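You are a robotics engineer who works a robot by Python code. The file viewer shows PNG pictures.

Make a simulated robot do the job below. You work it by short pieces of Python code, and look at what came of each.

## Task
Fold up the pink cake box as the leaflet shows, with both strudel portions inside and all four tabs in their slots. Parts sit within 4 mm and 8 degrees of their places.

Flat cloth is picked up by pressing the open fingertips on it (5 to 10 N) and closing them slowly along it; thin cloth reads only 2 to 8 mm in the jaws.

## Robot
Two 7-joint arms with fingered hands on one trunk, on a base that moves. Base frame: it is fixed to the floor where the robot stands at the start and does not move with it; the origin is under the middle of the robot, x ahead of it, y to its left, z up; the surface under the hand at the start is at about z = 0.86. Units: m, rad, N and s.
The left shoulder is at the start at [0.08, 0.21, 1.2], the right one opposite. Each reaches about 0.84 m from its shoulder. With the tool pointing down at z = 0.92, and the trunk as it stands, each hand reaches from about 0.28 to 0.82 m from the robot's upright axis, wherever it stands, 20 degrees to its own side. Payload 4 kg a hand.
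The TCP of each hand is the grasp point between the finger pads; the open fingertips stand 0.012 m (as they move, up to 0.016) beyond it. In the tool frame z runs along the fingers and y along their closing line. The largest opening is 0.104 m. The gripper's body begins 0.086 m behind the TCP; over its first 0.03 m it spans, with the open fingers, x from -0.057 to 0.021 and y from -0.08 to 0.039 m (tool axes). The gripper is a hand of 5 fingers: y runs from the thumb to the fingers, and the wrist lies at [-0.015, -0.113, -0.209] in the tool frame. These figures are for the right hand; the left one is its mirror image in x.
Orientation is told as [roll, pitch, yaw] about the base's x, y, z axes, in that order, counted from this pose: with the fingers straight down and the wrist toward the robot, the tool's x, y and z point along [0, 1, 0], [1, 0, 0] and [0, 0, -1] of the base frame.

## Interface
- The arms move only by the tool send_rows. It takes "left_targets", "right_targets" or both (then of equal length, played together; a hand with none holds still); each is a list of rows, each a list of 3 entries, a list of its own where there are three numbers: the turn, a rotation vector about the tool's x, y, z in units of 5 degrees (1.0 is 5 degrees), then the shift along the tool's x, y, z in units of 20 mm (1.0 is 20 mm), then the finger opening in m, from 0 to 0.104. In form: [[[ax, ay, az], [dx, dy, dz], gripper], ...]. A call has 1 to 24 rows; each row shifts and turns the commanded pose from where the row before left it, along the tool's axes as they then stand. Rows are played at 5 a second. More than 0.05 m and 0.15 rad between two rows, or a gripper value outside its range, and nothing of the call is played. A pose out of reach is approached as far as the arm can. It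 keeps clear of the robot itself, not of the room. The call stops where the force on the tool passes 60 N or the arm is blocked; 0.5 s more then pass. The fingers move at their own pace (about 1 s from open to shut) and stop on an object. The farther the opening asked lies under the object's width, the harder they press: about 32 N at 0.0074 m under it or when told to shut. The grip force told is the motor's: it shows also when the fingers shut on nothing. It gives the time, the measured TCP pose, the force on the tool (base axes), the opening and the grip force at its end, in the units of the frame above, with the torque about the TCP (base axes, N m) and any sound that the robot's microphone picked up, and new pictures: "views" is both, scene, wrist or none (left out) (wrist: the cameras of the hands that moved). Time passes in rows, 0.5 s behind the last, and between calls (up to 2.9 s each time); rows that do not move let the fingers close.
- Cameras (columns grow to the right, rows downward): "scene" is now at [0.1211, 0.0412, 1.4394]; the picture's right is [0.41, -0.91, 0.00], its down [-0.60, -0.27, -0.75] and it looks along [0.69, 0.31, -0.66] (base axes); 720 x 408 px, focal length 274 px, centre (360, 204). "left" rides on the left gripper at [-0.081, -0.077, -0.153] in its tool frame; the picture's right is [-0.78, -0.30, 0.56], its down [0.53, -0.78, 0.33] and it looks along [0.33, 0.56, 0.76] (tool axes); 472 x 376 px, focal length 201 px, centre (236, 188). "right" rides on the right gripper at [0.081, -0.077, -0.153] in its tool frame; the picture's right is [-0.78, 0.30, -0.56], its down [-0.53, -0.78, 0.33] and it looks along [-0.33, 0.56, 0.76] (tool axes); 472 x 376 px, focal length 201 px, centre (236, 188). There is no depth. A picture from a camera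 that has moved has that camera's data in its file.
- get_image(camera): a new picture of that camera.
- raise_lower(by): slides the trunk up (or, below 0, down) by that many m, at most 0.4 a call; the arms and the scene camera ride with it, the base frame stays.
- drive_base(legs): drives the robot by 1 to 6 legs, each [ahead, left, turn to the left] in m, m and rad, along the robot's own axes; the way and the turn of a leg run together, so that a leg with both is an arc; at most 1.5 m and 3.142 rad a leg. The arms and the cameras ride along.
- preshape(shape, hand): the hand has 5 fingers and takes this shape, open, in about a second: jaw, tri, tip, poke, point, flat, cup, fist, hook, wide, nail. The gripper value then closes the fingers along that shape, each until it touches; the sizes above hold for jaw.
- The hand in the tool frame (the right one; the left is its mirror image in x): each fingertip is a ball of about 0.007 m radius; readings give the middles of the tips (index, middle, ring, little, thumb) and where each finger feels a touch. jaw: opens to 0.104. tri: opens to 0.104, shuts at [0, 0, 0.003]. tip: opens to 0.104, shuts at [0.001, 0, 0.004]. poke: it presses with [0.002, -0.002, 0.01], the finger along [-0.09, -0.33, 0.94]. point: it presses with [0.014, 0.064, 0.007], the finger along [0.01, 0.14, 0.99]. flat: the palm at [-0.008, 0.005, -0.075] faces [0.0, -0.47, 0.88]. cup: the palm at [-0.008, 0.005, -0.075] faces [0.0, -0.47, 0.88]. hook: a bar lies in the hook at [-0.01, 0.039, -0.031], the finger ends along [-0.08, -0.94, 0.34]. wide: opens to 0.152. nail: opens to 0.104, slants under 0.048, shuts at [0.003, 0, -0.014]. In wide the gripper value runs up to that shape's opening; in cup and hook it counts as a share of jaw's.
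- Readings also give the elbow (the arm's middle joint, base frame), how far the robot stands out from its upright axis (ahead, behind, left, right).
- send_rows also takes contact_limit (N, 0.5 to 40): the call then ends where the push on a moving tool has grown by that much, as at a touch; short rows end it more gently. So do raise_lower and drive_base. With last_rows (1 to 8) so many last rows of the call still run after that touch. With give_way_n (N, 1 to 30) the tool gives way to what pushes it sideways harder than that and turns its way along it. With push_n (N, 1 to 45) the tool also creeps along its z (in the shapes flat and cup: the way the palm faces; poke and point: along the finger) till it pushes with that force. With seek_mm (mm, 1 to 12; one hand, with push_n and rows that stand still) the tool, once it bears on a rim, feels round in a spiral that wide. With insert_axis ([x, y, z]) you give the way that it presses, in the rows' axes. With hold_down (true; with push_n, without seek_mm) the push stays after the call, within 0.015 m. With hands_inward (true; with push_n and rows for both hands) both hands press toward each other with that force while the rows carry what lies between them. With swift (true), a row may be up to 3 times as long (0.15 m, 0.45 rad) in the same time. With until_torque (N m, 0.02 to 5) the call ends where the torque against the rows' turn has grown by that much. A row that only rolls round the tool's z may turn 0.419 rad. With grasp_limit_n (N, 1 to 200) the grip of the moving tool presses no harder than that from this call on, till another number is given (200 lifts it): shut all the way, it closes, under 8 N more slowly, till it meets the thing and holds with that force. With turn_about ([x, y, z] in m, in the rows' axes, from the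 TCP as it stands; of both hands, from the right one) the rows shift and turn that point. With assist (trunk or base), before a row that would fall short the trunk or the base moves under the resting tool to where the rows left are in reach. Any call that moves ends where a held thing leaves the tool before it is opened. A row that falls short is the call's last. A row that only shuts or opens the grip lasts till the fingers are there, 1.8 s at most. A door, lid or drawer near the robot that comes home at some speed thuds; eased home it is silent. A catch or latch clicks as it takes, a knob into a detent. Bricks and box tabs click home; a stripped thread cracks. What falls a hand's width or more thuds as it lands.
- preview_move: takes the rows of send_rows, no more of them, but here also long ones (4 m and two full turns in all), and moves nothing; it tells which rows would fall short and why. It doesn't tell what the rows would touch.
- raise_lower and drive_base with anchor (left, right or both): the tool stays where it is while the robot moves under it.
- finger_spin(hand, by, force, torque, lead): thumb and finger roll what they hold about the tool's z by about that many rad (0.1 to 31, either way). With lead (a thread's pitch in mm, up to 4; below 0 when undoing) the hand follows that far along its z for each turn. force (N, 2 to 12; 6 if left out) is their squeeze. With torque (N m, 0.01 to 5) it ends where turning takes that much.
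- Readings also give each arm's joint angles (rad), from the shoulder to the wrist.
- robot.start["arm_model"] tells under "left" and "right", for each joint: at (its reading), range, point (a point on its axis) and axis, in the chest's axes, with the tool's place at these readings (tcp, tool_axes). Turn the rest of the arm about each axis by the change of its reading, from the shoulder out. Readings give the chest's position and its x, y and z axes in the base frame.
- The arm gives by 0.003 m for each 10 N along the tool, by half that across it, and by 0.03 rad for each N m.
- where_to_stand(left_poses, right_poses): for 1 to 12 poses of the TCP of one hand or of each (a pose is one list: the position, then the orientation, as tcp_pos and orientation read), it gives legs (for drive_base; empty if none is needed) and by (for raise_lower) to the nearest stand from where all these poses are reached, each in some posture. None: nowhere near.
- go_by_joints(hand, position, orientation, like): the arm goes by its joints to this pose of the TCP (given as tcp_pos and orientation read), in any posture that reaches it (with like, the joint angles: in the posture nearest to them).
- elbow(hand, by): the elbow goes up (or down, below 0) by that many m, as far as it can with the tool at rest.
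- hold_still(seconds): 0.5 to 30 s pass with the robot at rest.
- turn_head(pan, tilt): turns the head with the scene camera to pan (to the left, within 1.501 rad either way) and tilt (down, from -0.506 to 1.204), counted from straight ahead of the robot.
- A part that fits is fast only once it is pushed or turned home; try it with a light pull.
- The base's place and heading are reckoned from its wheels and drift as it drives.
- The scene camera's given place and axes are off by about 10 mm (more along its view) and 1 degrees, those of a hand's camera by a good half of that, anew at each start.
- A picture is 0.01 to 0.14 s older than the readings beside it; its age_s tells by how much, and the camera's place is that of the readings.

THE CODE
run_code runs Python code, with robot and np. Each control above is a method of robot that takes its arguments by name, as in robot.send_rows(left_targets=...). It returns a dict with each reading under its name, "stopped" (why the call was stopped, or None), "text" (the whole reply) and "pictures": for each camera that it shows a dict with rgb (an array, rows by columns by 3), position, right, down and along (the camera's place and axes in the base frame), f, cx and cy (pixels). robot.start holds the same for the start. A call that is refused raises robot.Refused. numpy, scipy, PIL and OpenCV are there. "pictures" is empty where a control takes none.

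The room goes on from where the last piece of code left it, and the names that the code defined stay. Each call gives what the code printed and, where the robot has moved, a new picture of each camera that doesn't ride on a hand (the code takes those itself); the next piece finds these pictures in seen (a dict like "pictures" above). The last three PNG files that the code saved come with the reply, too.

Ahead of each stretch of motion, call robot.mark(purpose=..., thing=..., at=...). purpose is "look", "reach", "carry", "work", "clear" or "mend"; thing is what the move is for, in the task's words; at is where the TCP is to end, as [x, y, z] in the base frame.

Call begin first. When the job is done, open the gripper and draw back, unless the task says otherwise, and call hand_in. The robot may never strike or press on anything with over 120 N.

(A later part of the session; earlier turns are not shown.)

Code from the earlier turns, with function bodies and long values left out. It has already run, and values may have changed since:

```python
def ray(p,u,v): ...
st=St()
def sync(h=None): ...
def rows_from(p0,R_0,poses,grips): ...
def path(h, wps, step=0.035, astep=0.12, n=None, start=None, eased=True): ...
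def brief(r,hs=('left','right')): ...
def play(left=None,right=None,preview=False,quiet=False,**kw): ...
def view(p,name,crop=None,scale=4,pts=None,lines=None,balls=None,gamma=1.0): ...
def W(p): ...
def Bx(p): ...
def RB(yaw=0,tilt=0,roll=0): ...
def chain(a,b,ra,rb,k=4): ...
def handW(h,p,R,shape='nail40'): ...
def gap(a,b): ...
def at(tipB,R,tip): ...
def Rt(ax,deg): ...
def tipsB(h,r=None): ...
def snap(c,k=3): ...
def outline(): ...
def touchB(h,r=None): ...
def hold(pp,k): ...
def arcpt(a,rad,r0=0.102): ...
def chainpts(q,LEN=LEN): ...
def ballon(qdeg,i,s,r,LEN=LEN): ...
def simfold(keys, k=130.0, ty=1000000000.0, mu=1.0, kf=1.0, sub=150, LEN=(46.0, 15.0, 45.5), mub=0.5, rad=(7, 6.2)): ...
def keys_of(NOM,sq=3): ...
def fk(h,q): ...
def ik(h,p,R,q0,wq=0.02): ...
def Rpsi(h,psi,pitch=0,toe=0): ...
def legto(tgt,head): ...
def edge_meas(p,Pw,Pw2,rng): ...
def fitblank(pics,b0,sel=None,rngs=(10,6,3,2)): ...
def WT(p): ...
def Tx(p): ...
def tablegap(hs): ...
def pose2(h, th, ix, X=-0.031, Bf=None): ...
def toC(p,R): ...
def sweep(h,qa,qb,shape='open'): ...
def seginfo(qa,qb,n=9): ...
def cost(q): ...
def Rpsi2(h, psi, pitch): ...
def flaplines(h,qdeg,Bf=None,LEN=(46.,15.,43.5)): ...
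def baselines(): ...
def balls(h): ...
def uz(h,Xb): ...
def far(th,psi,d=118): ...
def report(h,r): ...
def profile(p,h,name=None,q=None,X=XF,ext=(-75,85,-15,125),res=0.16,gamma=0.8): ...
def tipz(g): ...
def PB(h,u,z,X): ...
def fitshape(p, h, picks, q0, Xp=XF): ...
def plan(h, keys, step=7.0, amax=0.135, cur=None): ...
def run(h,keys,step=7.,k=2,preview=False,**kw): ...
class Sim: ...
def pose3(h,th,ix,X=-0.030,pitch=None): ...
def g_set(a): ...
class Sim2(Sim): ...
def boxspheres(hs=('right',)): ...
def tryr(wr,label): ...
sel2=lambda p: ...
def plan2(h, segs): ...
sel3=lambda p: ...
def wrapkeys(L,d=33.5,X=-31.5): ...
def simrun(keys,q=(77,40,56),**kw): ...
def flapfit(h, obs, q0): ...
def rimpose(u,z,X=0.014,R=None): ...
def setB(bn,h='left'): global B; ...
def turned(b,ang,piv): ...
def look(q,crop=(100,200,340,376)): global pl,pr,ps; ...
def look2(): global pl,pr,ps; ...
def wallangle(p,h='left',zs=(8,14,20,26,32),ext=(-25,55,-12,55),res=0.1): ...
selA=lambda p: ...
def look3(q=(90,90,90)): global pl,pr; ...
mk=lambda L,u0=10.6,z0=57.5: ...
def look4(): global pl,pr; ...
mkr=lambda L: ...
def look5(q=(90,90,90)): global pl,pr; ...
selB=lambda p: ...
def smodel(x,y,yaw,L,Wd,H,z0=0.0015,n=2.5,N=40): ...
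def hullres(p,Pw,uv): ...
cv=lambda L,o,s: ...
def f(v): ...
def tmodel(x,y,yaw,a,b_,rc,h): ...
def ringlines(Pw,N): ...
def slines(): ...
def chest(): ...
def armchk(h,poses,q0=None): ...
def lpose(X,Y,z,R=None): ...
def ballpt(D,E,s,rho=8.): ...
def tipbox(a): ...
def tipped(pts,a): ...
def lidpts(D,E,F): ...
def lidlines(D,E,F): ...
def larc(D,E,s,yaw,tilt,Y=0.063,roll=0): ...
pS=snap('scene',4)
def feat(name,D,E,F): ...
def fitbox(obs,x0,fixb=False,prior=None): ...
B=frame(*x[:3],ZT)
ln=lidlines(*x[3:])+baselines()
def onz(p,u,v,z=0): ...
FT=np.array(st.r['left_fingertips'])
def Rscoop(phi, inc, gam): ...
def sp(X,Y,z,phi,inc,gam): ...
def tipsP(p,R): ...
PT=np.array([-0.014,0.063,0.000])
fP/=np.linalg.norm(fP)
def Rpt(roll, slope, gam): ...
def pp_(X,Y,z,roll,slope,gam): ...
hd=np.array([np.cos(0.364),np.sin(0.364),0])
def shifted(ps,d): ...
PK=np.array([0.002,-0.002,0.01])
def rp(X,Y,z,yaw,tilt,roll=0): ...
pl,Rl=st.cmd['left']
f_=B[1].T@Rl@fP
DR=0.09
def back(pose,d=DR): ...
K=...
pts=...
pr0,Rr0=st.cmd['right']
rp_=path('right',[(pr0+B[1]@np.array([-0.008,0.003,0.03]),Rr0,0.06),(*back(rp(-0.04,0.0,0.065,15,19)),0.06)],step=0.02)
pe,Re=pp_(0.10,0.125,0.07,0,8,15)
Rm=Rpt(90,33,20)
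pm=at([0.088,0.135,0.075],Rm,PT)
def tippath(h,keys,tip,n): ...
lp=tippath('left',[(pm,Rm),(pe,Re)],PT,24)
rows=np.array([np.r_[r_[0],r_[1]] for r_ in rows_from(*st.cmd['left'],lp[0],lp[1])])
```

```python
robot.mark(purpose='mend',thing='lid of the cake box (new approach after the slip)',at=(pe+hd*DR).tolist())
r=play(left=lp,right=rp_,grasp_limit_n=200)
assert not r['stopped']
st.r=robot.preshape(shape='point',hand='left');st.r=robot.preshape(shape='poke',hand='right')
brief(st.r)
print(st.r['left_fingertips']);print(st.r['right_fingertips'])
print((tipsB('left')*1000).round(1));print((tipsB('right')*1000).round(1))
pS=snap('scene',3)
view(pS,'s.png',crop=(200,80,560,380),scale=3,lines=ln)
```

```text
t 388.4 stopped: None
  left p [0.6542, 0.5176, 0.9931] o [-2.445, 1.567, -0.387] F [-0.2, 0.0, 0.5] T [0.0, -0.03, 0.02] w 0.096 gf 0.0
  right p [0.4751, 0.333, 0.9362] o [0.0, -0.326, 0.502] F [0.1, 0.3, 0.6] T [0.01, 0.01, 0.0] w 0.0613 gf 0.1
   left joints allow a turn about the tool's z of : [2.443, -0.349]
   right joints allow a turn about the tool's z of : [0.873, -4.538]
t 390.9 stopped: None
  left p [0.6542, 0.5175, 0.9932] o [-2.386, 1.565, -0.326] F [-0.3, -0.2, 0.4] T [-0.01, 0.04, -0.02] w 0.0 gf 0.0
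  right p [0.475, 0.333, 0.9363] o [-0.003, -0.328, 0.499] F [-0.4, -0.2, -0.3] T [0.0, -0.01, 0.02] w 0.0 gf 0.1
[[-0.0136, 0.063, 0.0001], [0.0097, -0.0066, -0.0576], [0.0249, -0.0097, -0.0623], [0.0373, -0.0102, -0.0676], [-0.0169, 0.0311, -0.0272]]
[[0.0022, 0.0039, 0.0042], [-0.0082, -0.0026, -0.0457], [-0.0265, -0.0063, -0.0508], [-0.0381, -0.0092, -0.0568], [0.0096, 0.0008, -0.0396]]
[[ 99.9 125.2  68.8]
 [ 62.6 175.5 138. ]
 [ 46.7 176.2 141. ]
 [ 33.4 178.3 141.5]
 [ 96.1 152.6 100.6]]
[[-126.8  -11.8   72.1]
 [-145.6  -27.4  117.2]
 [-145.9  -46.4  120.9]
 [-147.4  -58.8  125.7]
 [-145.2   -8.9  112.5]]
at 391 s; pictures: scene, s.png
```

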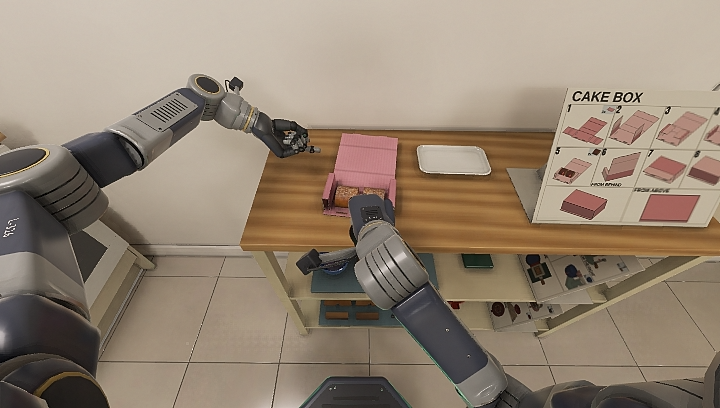

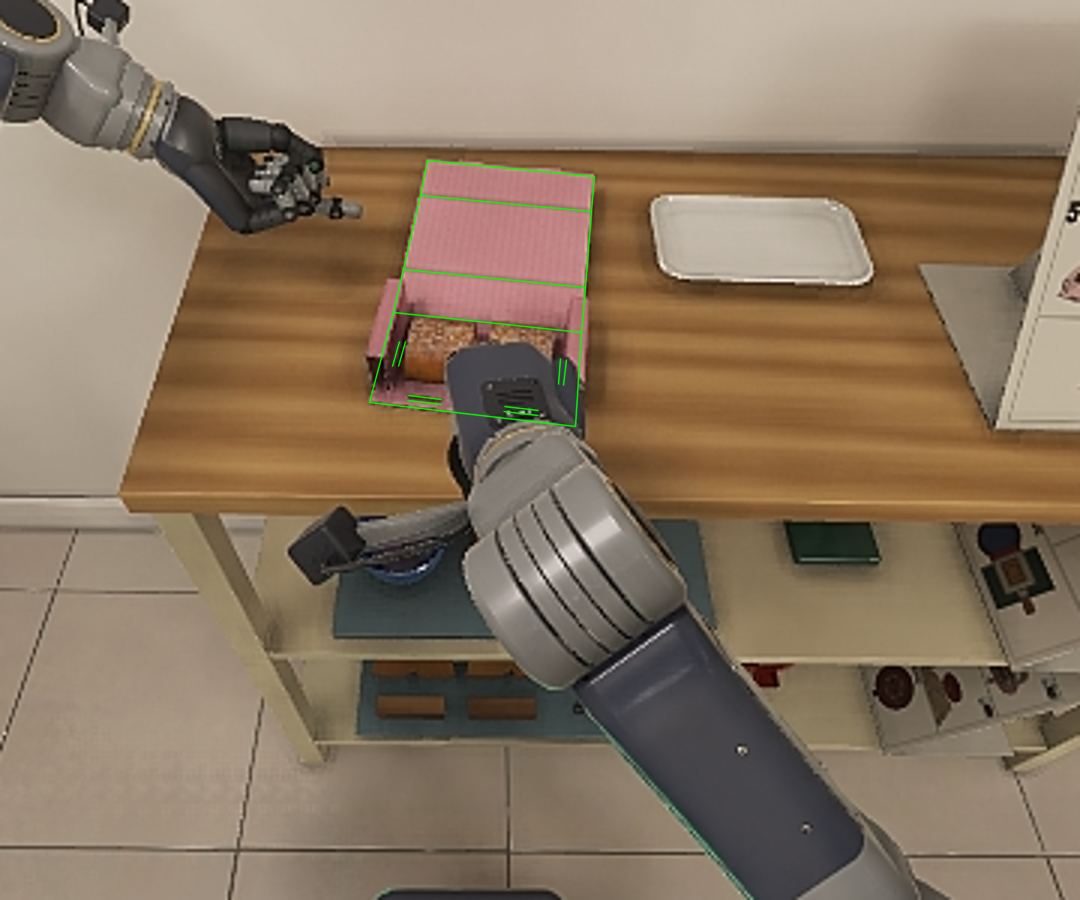

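```python
pL0=snap('left',3);pR0=snap('right',3);pS0=pS
robot.mark(purpose='reach',thing='lid of the cake box',at=(pe+hd*DR).tolist())
st.r=robot.drive_base(legs=[[DR,0,0]]);brief(st.r);print(st.r['robot x, y, heading'],st.r['chest position'])
sync()
pS=snap('scene',4);pL=snap('left',4);pR=snap('right',4)
view(pS,'s.png',crop=(270,120,450,270),scale=6,lines=ln)
view(pL,'l.png',scale=2.4,lines=ln)
view(pR,'r.png',scale=2.4,lines=ln)
```

```text
t 392.7 stopped: None
  left p [0.7374, 0.5475, 0.994] o [-2.397, 1.567, -0.341] F [-0.8, -0.7, 0.1] T [-0.01, 0.0, 0.01] w 0.0 gf 0.0
  right p [0.5569, 0.3636, 0.9371] o [-0.005, -0.333, 0.498] F [0.1, -0.9, 1.4] T [0.0, 0.02, 0.0] w 0.0 gf 0.0
[0.1609, 0.2156, 0.363] [0.1615, 0.2173, 1.1943]
at 393 s; pictures: scene, s.png, l.png, r.png
```

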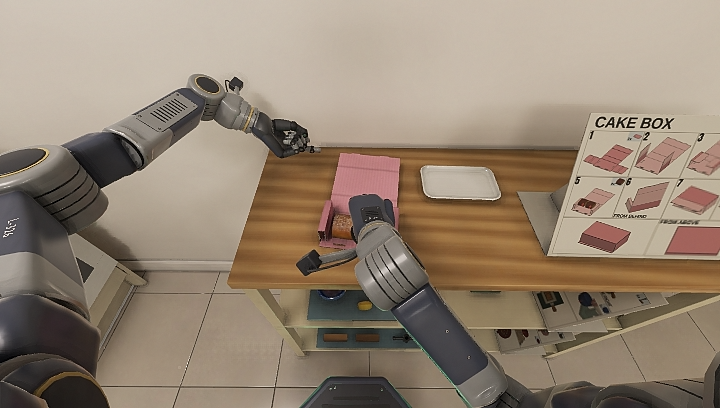

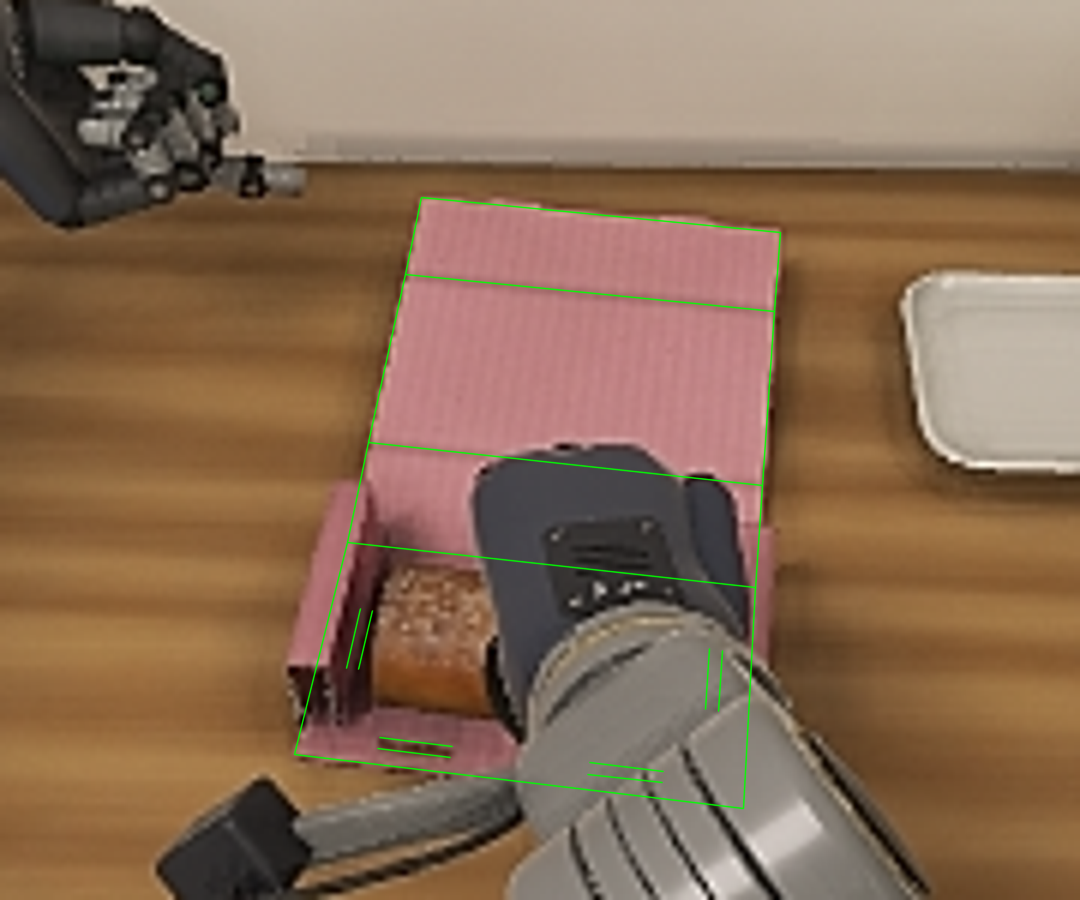

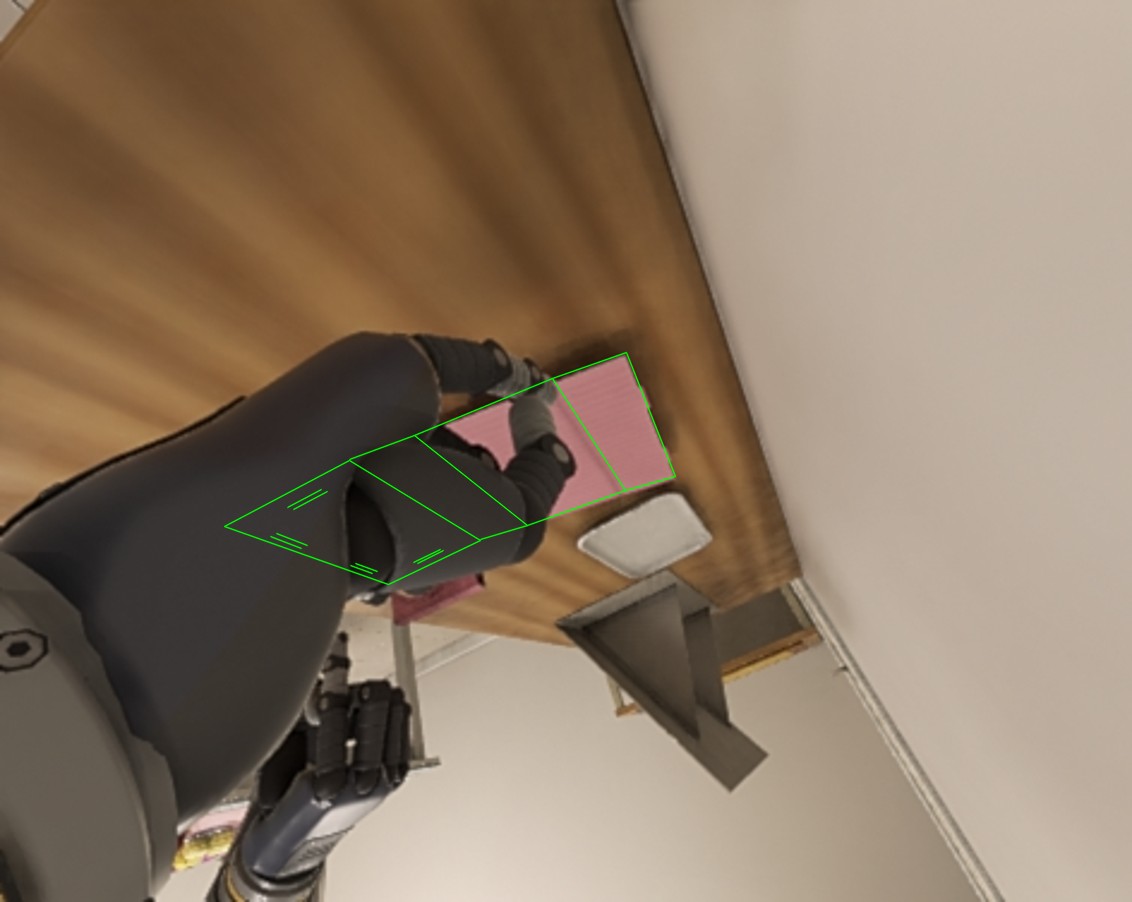

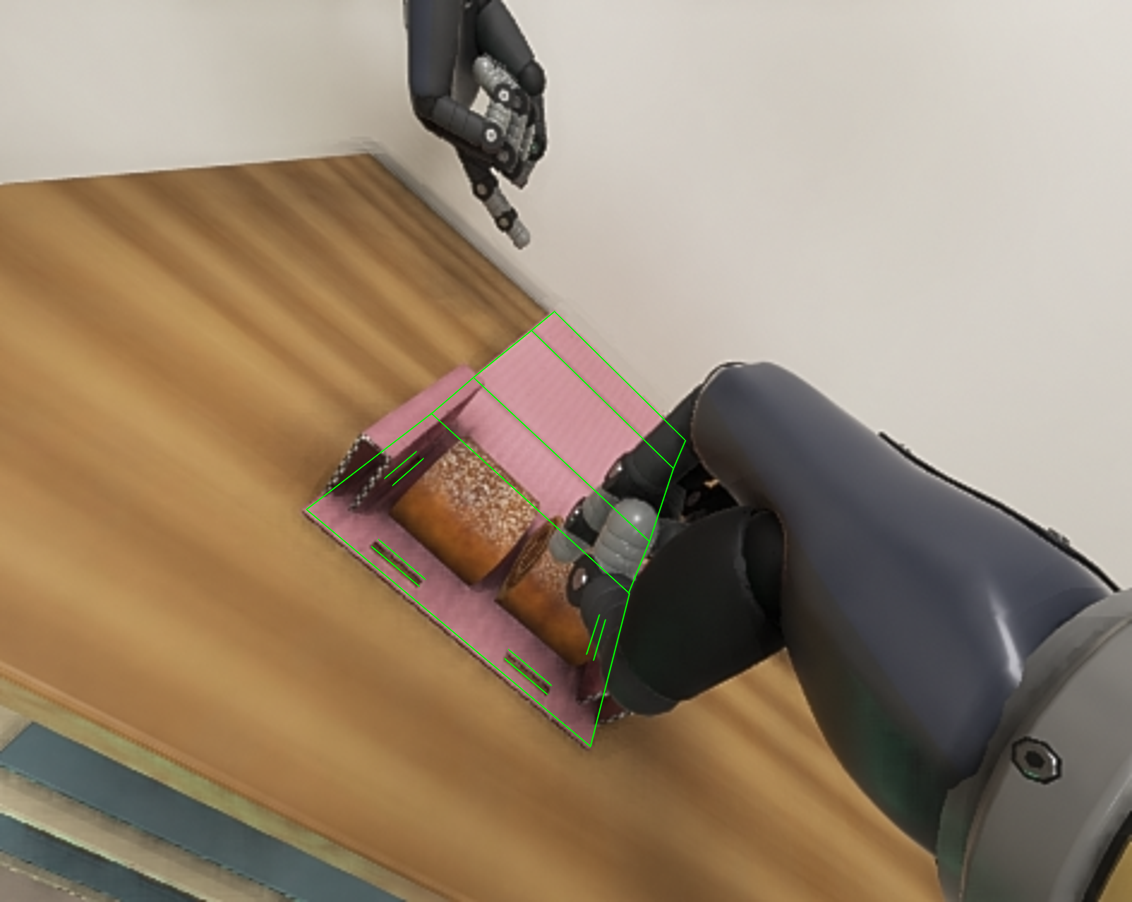

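```python
view(pR,'r.png',crop=(115,140,275,320),scale=6,gamma=0.8,lines=[(W([-0.03,-0.07,0]),W([-0.03,0.07,0]))],pts=[W([-0.038,0.0,0])])
for uv in [(393,513),(475,584),(497,600),(578,663)]:
    print(uv,(onz(pR,uv[0]/2.4,uv[1]/2.4,0.002)*1000).round(1))
print((tipsB('left')*1000).round(1));print((tipsB('right')*1000).round(1))
view(pL,'l.png',crop=(160,120,310,240),scale=6,gamma=0.8)
```

```text
(393, 513) [-28.2  57.4   2. ]
(475, 584) [-28.4   5.    2. ]
(497, 600) [-27.1  -8.8   2. ]
(578, 663) [-23.9 -63.5   2. ]
[[187.7 134.9  69.5]
 [150.7 185.2 138.9]
 [134.8 186.  142. ]
 [121.5 188.1 142.4]
 [184.1 162.2 101.4]]
[[-43.7  -1.7  72.7]
 [-60.  -18.9 118.8]
 [-62.  -35.7 125.2]
 [-62.8 -48.1 132. ]
 [-61.1  -2.8 113.6]]
at 393 s; pictures: r.png, l.png
```

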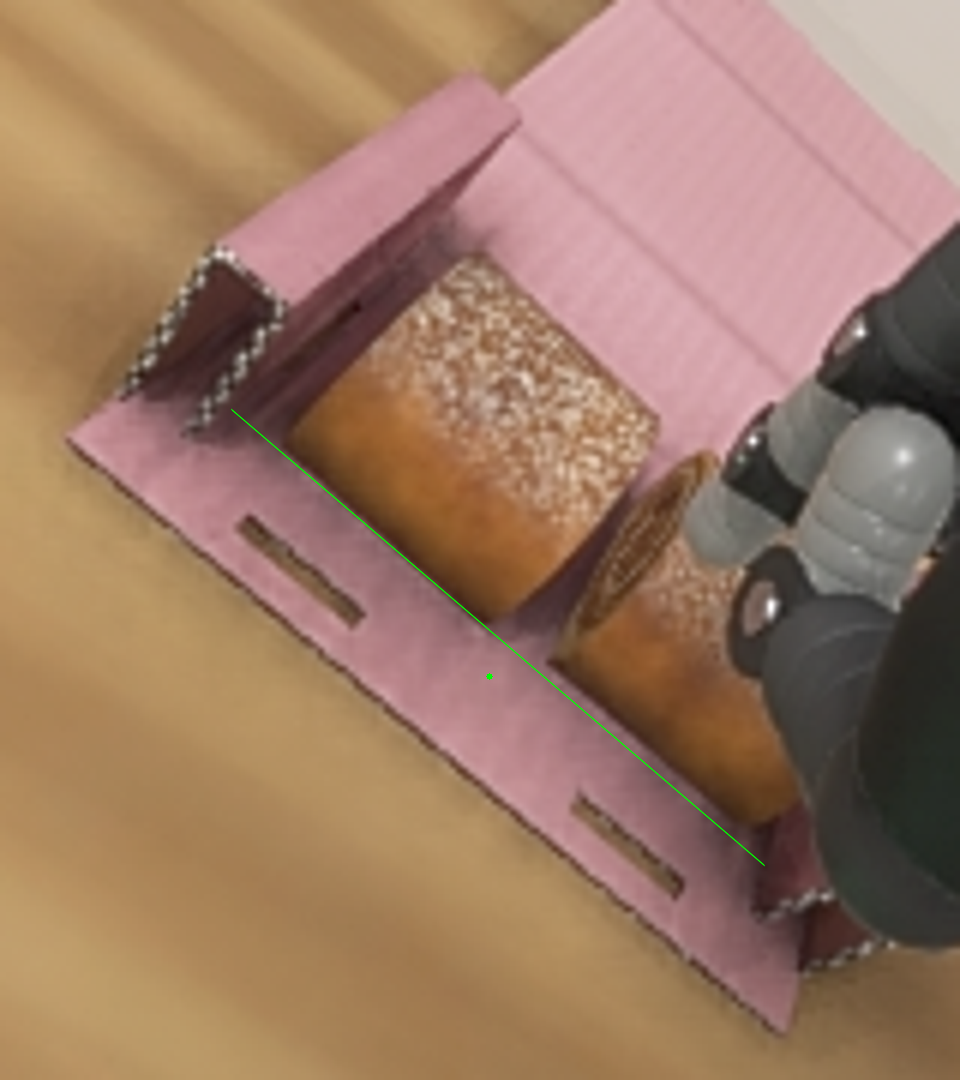

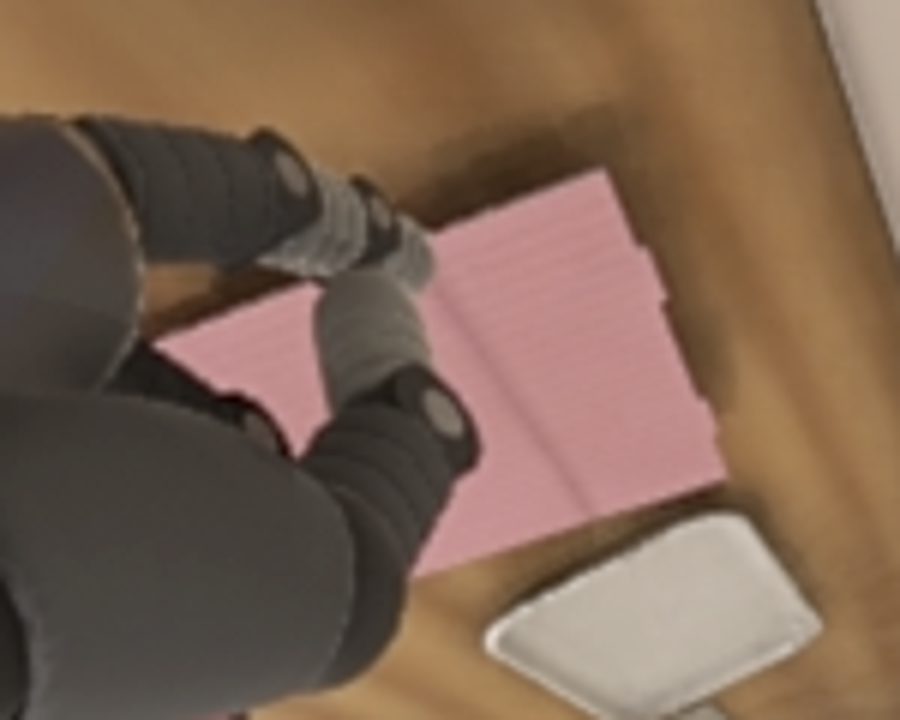

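```python
PKC=np.array(st.r['right_fingertips'][0]);PT=np.array(st.r['left_fingertips'][0])
def rc(X,Y,z,yaw,tilt,roll=0):
    R=RB(yaw,tilt,roll);return at([X,Y,z],R,PKC),R
lp=path('left',[(*pp_(0.190,0.112,0.025,0,9,13),None),(*pp_(0.191,0.100,0.0078,0,9,12),None)],step=0.014)
rq=path('right',[(*rc(-0.039,-0.002,0.035,15,19),None),(*rc(-0.0362,-0.002,0.0105,15,19),None)],step=0.014)
r=play(left=lp,right=rq,preview=True)
assert 'every row' in r['text']
robot.mark(purpose='reach',thing='lid of the cake box',at=lp[0][-1][0].tolist())
r=play(left=hold(lp,2),right=hold(rq,2))
print((tipsB('left')*1000).round(1)[[0,4]],touchB('left'));print((tipsB('right')*1000).round(1)[0],touchB('right'))
pL=snap('left',4);pR=snap('right',4)
view(pL,'l.png',crop=(150,90,350,250),scale=5,gamma=0.8,lines=ln)
view(pR,'r.png',crop=(100,40,330,300),scale=4,gamma=0.8,lines=ln)
```

```text
every row is in reach
left fingertips at the last pose, as now bent (base frame): [[0.762, 0.52, 0.869], [0.717, 0.561, 0.94], [0.701, 0.559, 0.943], [0.688, 0.558, 0.943], [0.754, 0.546, 0.901]]
right fingertips at the last pose, as now bent (base frame): [[0.565, 0.368, 0.872], [0.553, 0.348, 0.918], [0.556, 0.331, 0.924], [0.558, 0.318, 0.93], [0.548, 0.363, 0.912]]
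t 394.7 stopped: None
  left p [0.7494, 0.5149, 0.9314] o [0.115, 1.556, 2.121] F [-1.0, 0.7, 0.1] T [0.04, 0.0, 0.02] w 0.0 gf 0.2
  right p [0.5649, 0.366, 0.8751] o [0.003, -0.332, 0.494] F [0.4, 0.9, 0.6] T [0.03, 0.02, 0.0] w 0.0 gf 0.0
   left_mean force : [-0.2, 0.02, -0.28]
   right_mean force : [-0.1, -0.35, 0.41]
   left joints allow a turn about the tool's z of : [2.269, -0.175]
   right joints allow a turn about the tool's z of : [1.047, -4.538]
[[191.4 100.7   6.9]
 [189.4 127.7  39.2]] None
[-35.4  -1.2  10.7] None
at 395 s; pictures: scene, l.png, r.png
```

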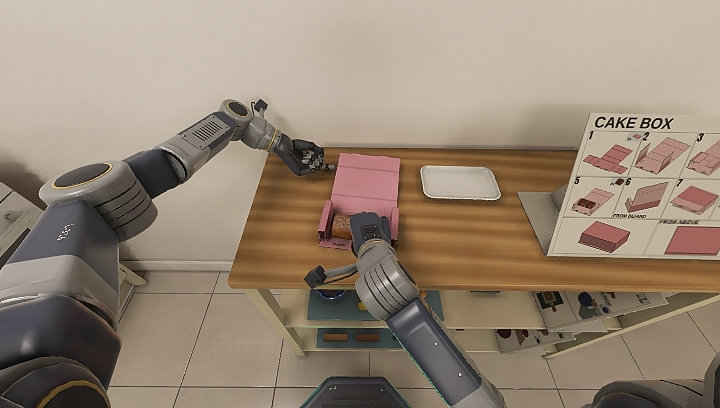

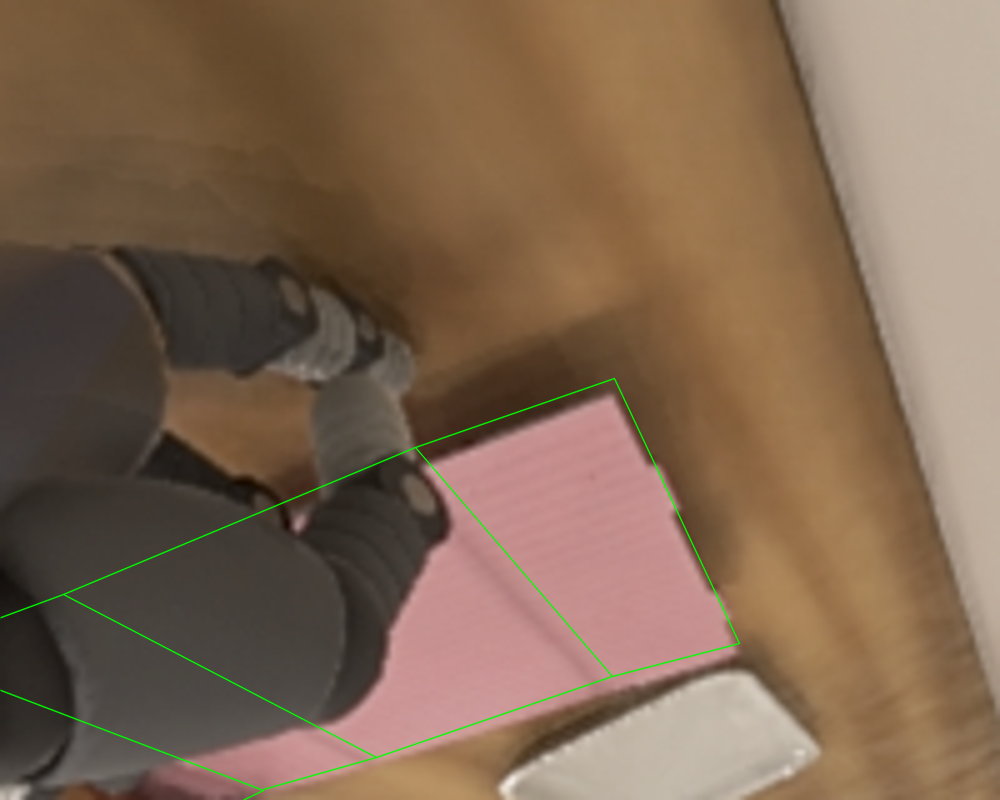

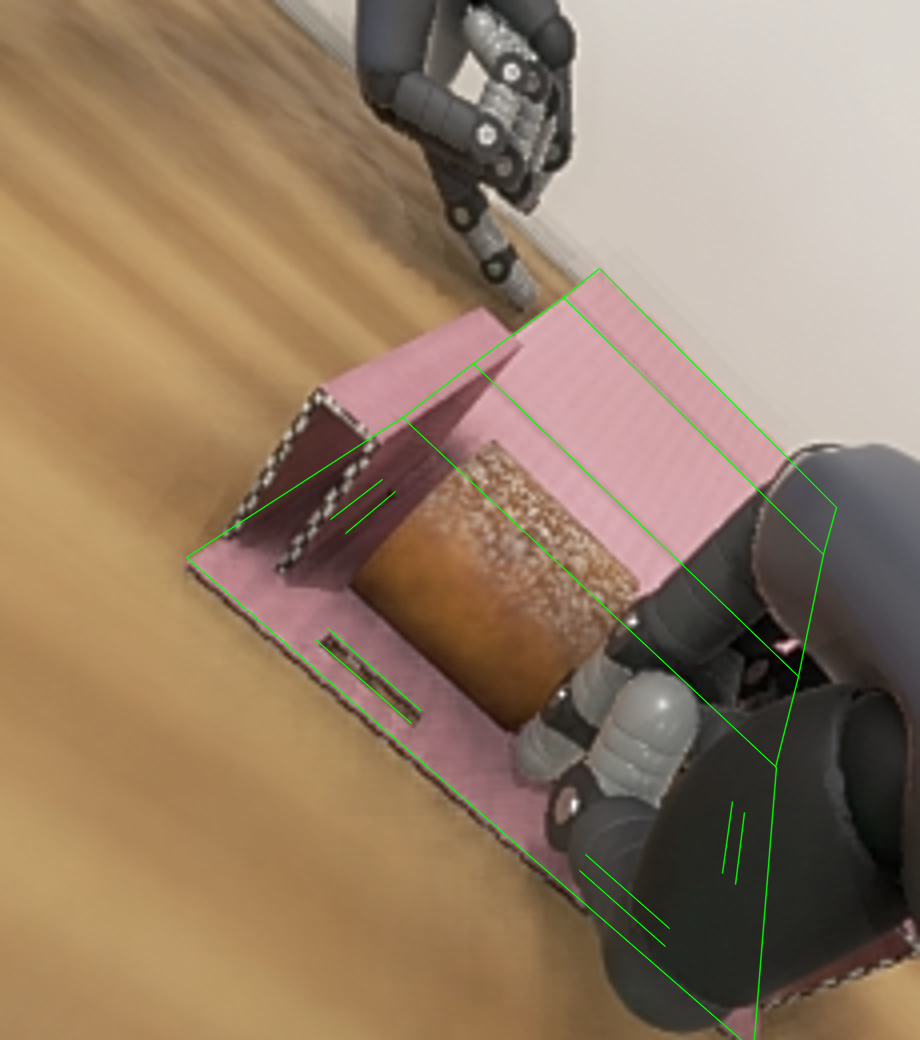

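```python
robot.mark(purpose='work',thing='cake box floor (hold it down)',at=(st.cmd['right'][0]-np.array([0,0,0.004])).tolist())
r=play(right=([st.cmd['right']]*7,[st.grip['right']]*7),push_n=22,hold_down=True)
print((tipsB('right')*1000).round(1)[0],touchB('right'))
sync('right')
tgt=pp_(0.1965,0.0675,0.0078,0,9,11)
robot.mark(purpose='reach',thing='lid of the cake box (finger under it)',at=tgt[0].tolist())
r=play(left=hold(path('left',[(*tgt,None)],step=0.009),2))
brief(r,('right',))
print((tipsB('left')*1000).round(1)[[0,4]],touchB('left'));print((tipsB('right')*1000).round(1)[0],touchB('right'))
pL=snap('left',4);pR=snap('right',4)
view(pL,'l.png',crop=(150,90,350,250),scale=5,gamma=0.8,lines=ln)
view(pR,'r.png',crop=(100,40,330,300),scale=4,gamma=0.8,lines=ln)
```

```text
t 396.2 stopped: None
  right p [0.5647, 0.3661, 0.8707] o [0.013, -0.356, 0.496] F [-3.2, -1.4, 23.3] T [0.2, -0.01, 0.0] w 0.0 gf 0.1
   left_mean force : [-0.1, 0.14, -0.06]
   right_mean force : [-1.79, 0.0, 15.26]
   right_still pressing with : 22
   right_touch : [[0.0051, 0.0024, 0.0099], None, None, None, None]
   right joints allow a turn about the tool's z of : [1.222, -4.712]
[-36.5  -1.9   6.4] [array([-0.032 ,  0.0024,  0.0008]), None, None, None, None]
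t 398.6 stopped: None
  left p [0.7625, 0.4837, 0.9323] o [-0.107, 1.558, 1.887] F [0.1, -0.1, -0.3] T [-0.01, 0.02, -0.03] w 0.0 gf 0.0
   left_mean force : [-0.12, 0.09, -0.19]
   right_mean force : [-4.08, -0.12, 22.54]
   right_still pressing with : 22
   right_touch : [[0.005, 0.0048, 0.0108], None, None, None, None]
   left joints allow a turn about the tool's z of : [2.269, -0.175]
t 398.6 stopped: None
  right p [0.5643, 0.3659, 0.8712] o [0.013, -0.356, 0.496] F [-3.9, -0.7, 22.4] T [0.17, -0.06, 0.02] w 0.0 gf 0.1
   left_mean force : [-0.12, 0.09, -0.19]
   right_mean force : [-4.08, -0.12, 22.54]
   right_still pressing with : 22
   right_touch : [[0.005, 0.0048, 0.0108], None, None, None, None]
   left joints allow a turn about the tool's z of : [2.269, -0.175]
[[197.1  67.1   7.8]
 [195.3  94.1  40.1]] None
[-36.1  -1.7   7.5] [array([-0.0299,  0.0029,  0.0013]), None, None, None, None]
at 399 s; pictures: scene, l.png, r.png
```

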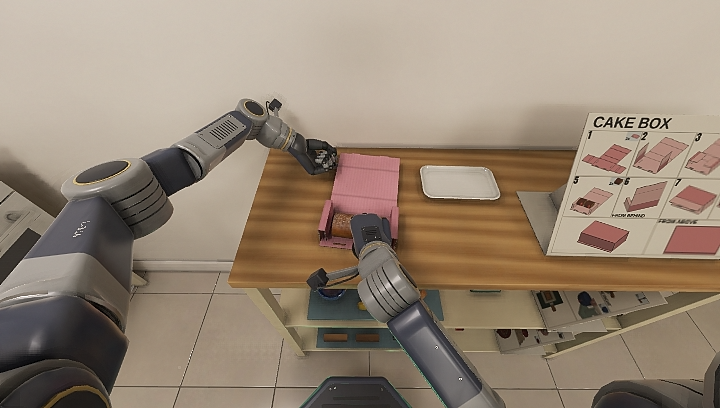

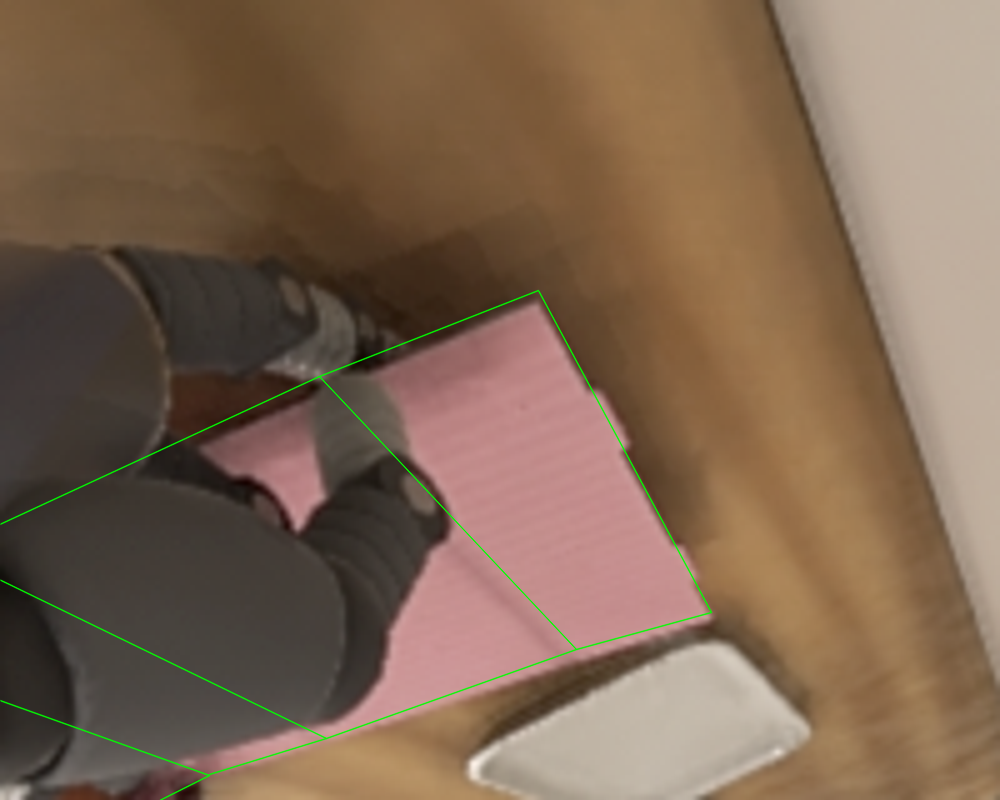

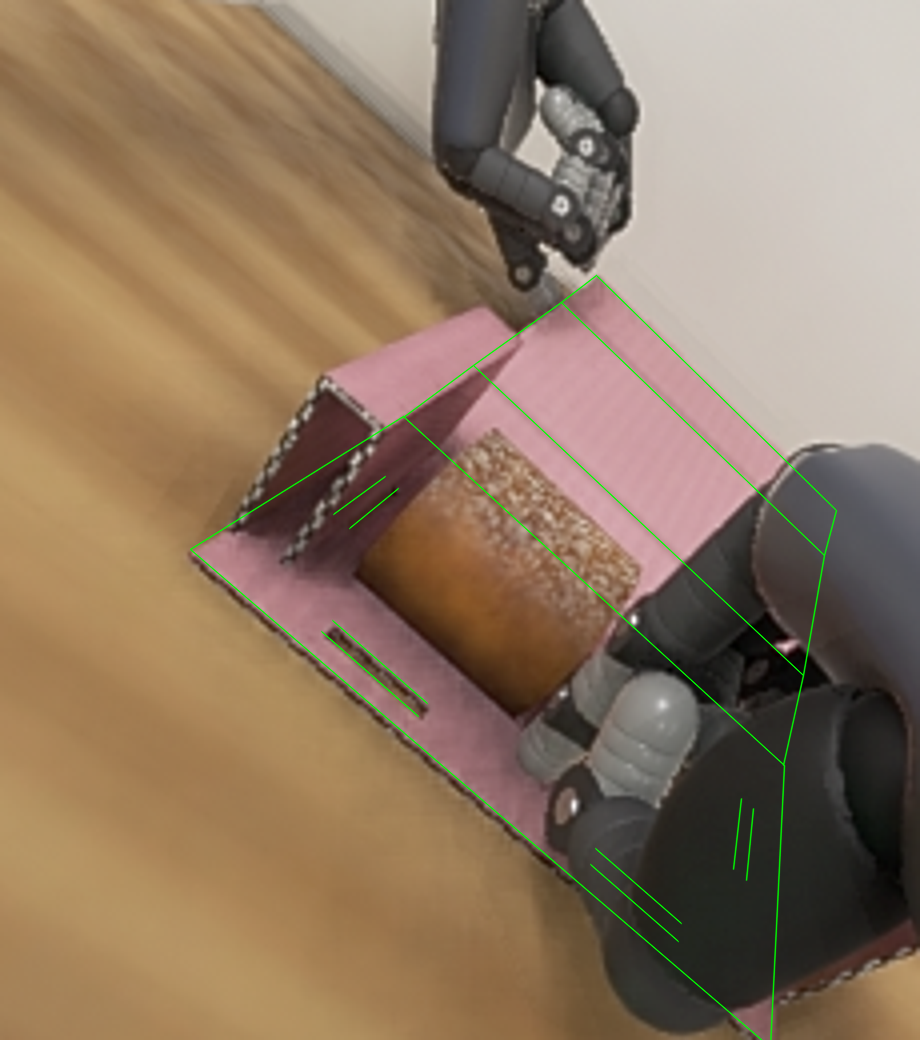

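```python
def parc(D,E,s,roll,slope,gam,Y=0.0665,rho=8.5):
    X,z=ballpt(D,E,s,rho);return pp_(X,Y,z,roll,slope,gam)
keys=[(10,0,101,0,8,10),(16,2,97,0,6.5,8.5),(24,5,90,1,4.5,6),(33,8,83,3,2.5,3),(42,10,77,6,1,0)]
ps=[parc(*k) for k in keys]
lp=path('left',[(p,R,None) for p,R in ps],step=0.013)
r=play(left=lp,preview=True);assert 'every row' in r['text']
robot.mark(purpose='work',thing='back wall of the cake box (fold up)',at=ps[-1][0].tolist())
r=play(left=hold(lp,2))
print((tipsB('left')*1000).round(1)[[0,4]],touchB('left'));print((tipsB('right')*1000).round(1)[0],touchB('right'))
pL=snap('left',3);pR=snap('right',3)
ln=lidlines(42,10,0)+baselines()
view(pL,'l.png',scale=2.2,gamma=0.8,lines=ln)
view(pR,'r.png',crop=(100,0,400,300),scale=3.5,gamma=0.8,lines=ln)
```

```text
every row is in reach
left fingertips at the last pose, as now bent (base frame): [[0.718, 0.475, 0.948], [0.674, 0.532, 1.008], [0.658, 0.534, 1.009], [0.645, 0.536, 1.007], [0.711, 0.505, 0.977]]
t 401.5 stopped: None
  left p [0.6971, 0.4785, 1.0095] o [-2.438, 1.409, -0.643] F [1.2, 0.6, -0.3] T [0.01, -0.09, 0.01] w 0.0 gf 0.1
   left_mean force : [1.71, 0.87, -0.16]
   left_touch : [[-0.0078, 0.0547, -0.018], None, None, None, None]
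   right_mean force : [-2.65, 0.08, 22.93]
   right_still pressing with : 22
   right_touch : [[0.0056, 0.0019, 0.0103], None, None, None, None]
   left joints allow a turn about the tool's z of : [2.443, -0.524]
[[138.3  66.6  88.3]
 [139.5  97.2 115.7]] [array([0.1327, 0.0851, 0.0926]), None, None, None, None]
[-34.5  -1.1   7.7] [array([-0.0296,  0.0027,  0.0013]), None, None, None, None]
at 401 s; pictures: scene, l.png, r.png
```

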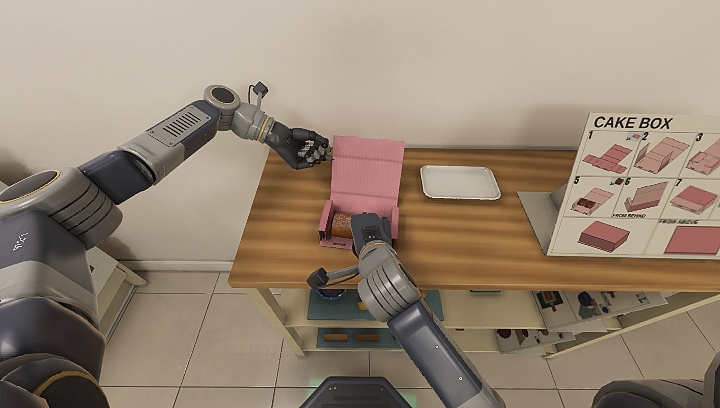

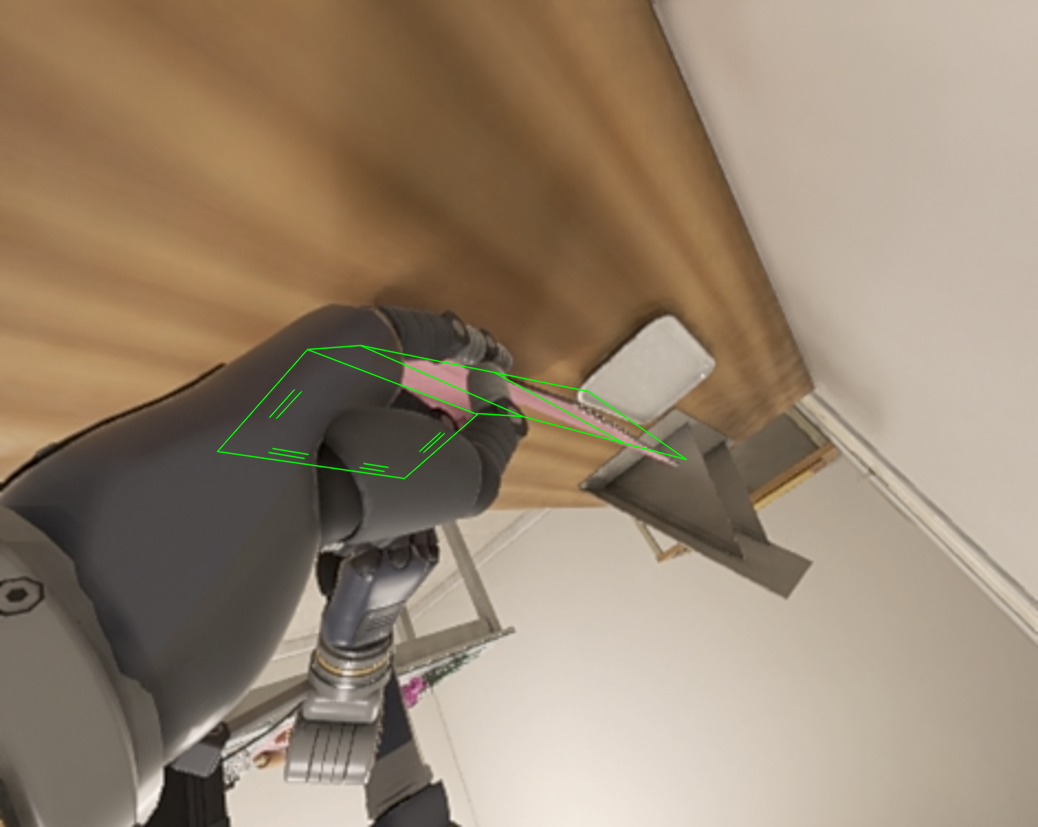

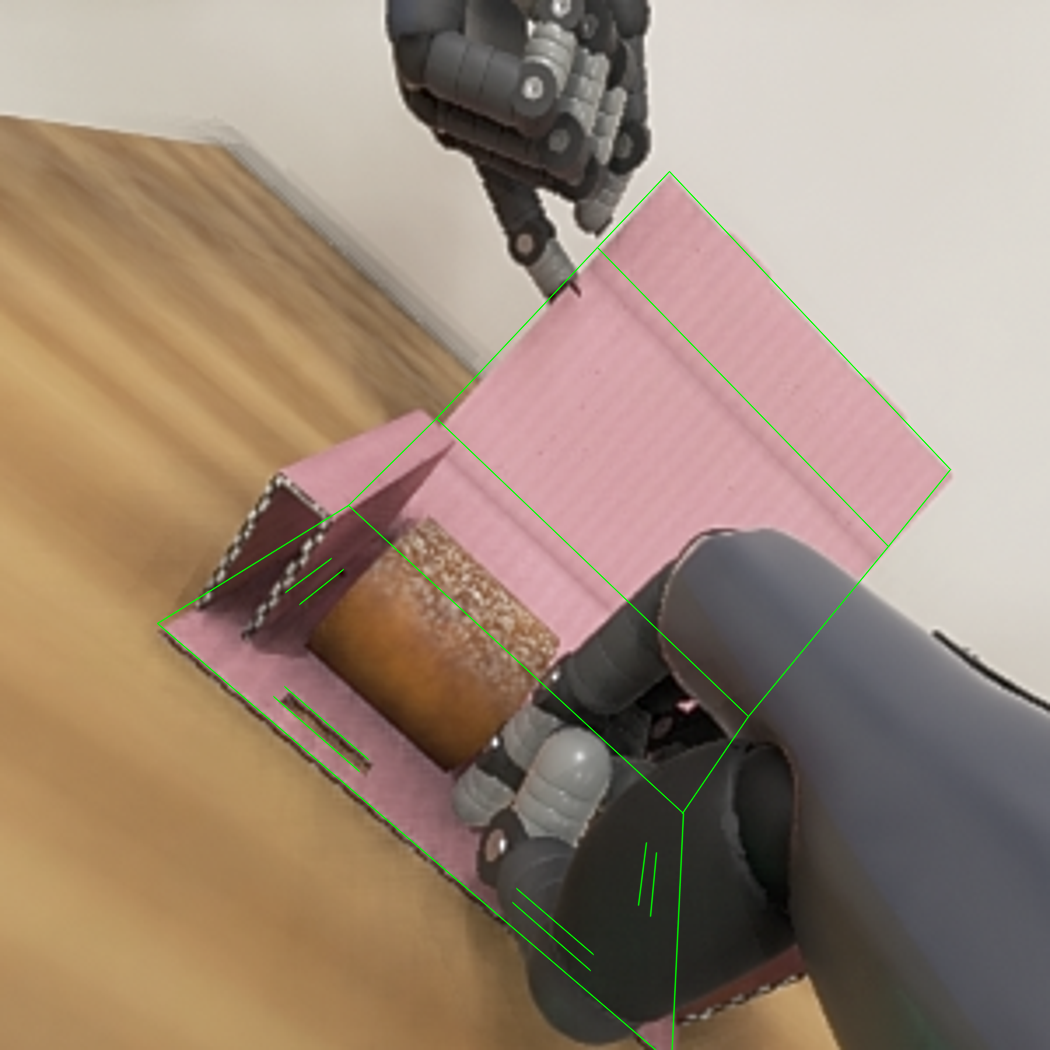

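```python
keys=[(44,17,62,7,0,-1),(55,16,45,8,-1,-2),(68,15,31,9,-1,-3),(80,14,24,10,0,-4),(90,14,23,10,0,-4)]
ps=[parc(*k,rho=7.5) for k in keys]
lp=path('left',[(p,R,None) for p,R in ps],step=0.012)
r=play(left=lp,preview=True);assert 'every row' in r['text']
robot.mark(purpose='work',thing='back wall of the cake box (fold up)',at=ps[-1][0].tolist())
r=play(left=hold(lp,2))
print((tipsB('left')*1000).round(1)[[0,4]],touchB('left'));print((tipsB('right')*1000).round(1)[0],touchB('right'))
pL=snap('left',3);pR=snap('right',3)
ln=lidlines(90,14,0)+baselines()
view(pL,'l.png',scale=2.2,gamma=0.8,lines=ln)
view(pR,'r.png',crop=(100,0,440,300),scale=3.3,gamma=0.8,lines=ln)
```

```text
every row is in reach
left fingertips at the last pose, as now bent (base frame): [[0.631, 0.454, 0.934], [0.588, 0.514, 0.989], [0.572, 0.517, 0.989], [0.559, 0.52, 0.986], [0.625, 0.485, 0.961]]
t 404.3 stopped: None
  left p [0.6078, 0.4587, 0.9937] o [-2.236, 1.344, -0.513] F [1.6, 0.0, 0.3] T [0.05, -0.1, 0.06] w 0.0 gf 0.1
   left_mean force : [1.27, 0.62, 0.97]
   left_touch : [[-0.0087, 0.0664, 0.0016], None, None, None, None]
   right_mean force : [0.64, 1.01, 21.85]
   right_still pressing with : 22
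   right_touch : [[0.0059, -0.0018, 0.0093], None, None, None, None]
   left joints allow a turn about the tool's z of : [2.793, -1.047]
[[ 51.4  65.3  72.5]
 [ 51.8  96.7 101.1]] [array([0.0468, 0.0635, 0.0693]), None, None, None, None]
[-38.6  -1.7   7.6] [array([-0.0339,  0.0018,  0.0008]), None, None, None, None]
at 404 s; pictures: scene, l.png, r.png
```

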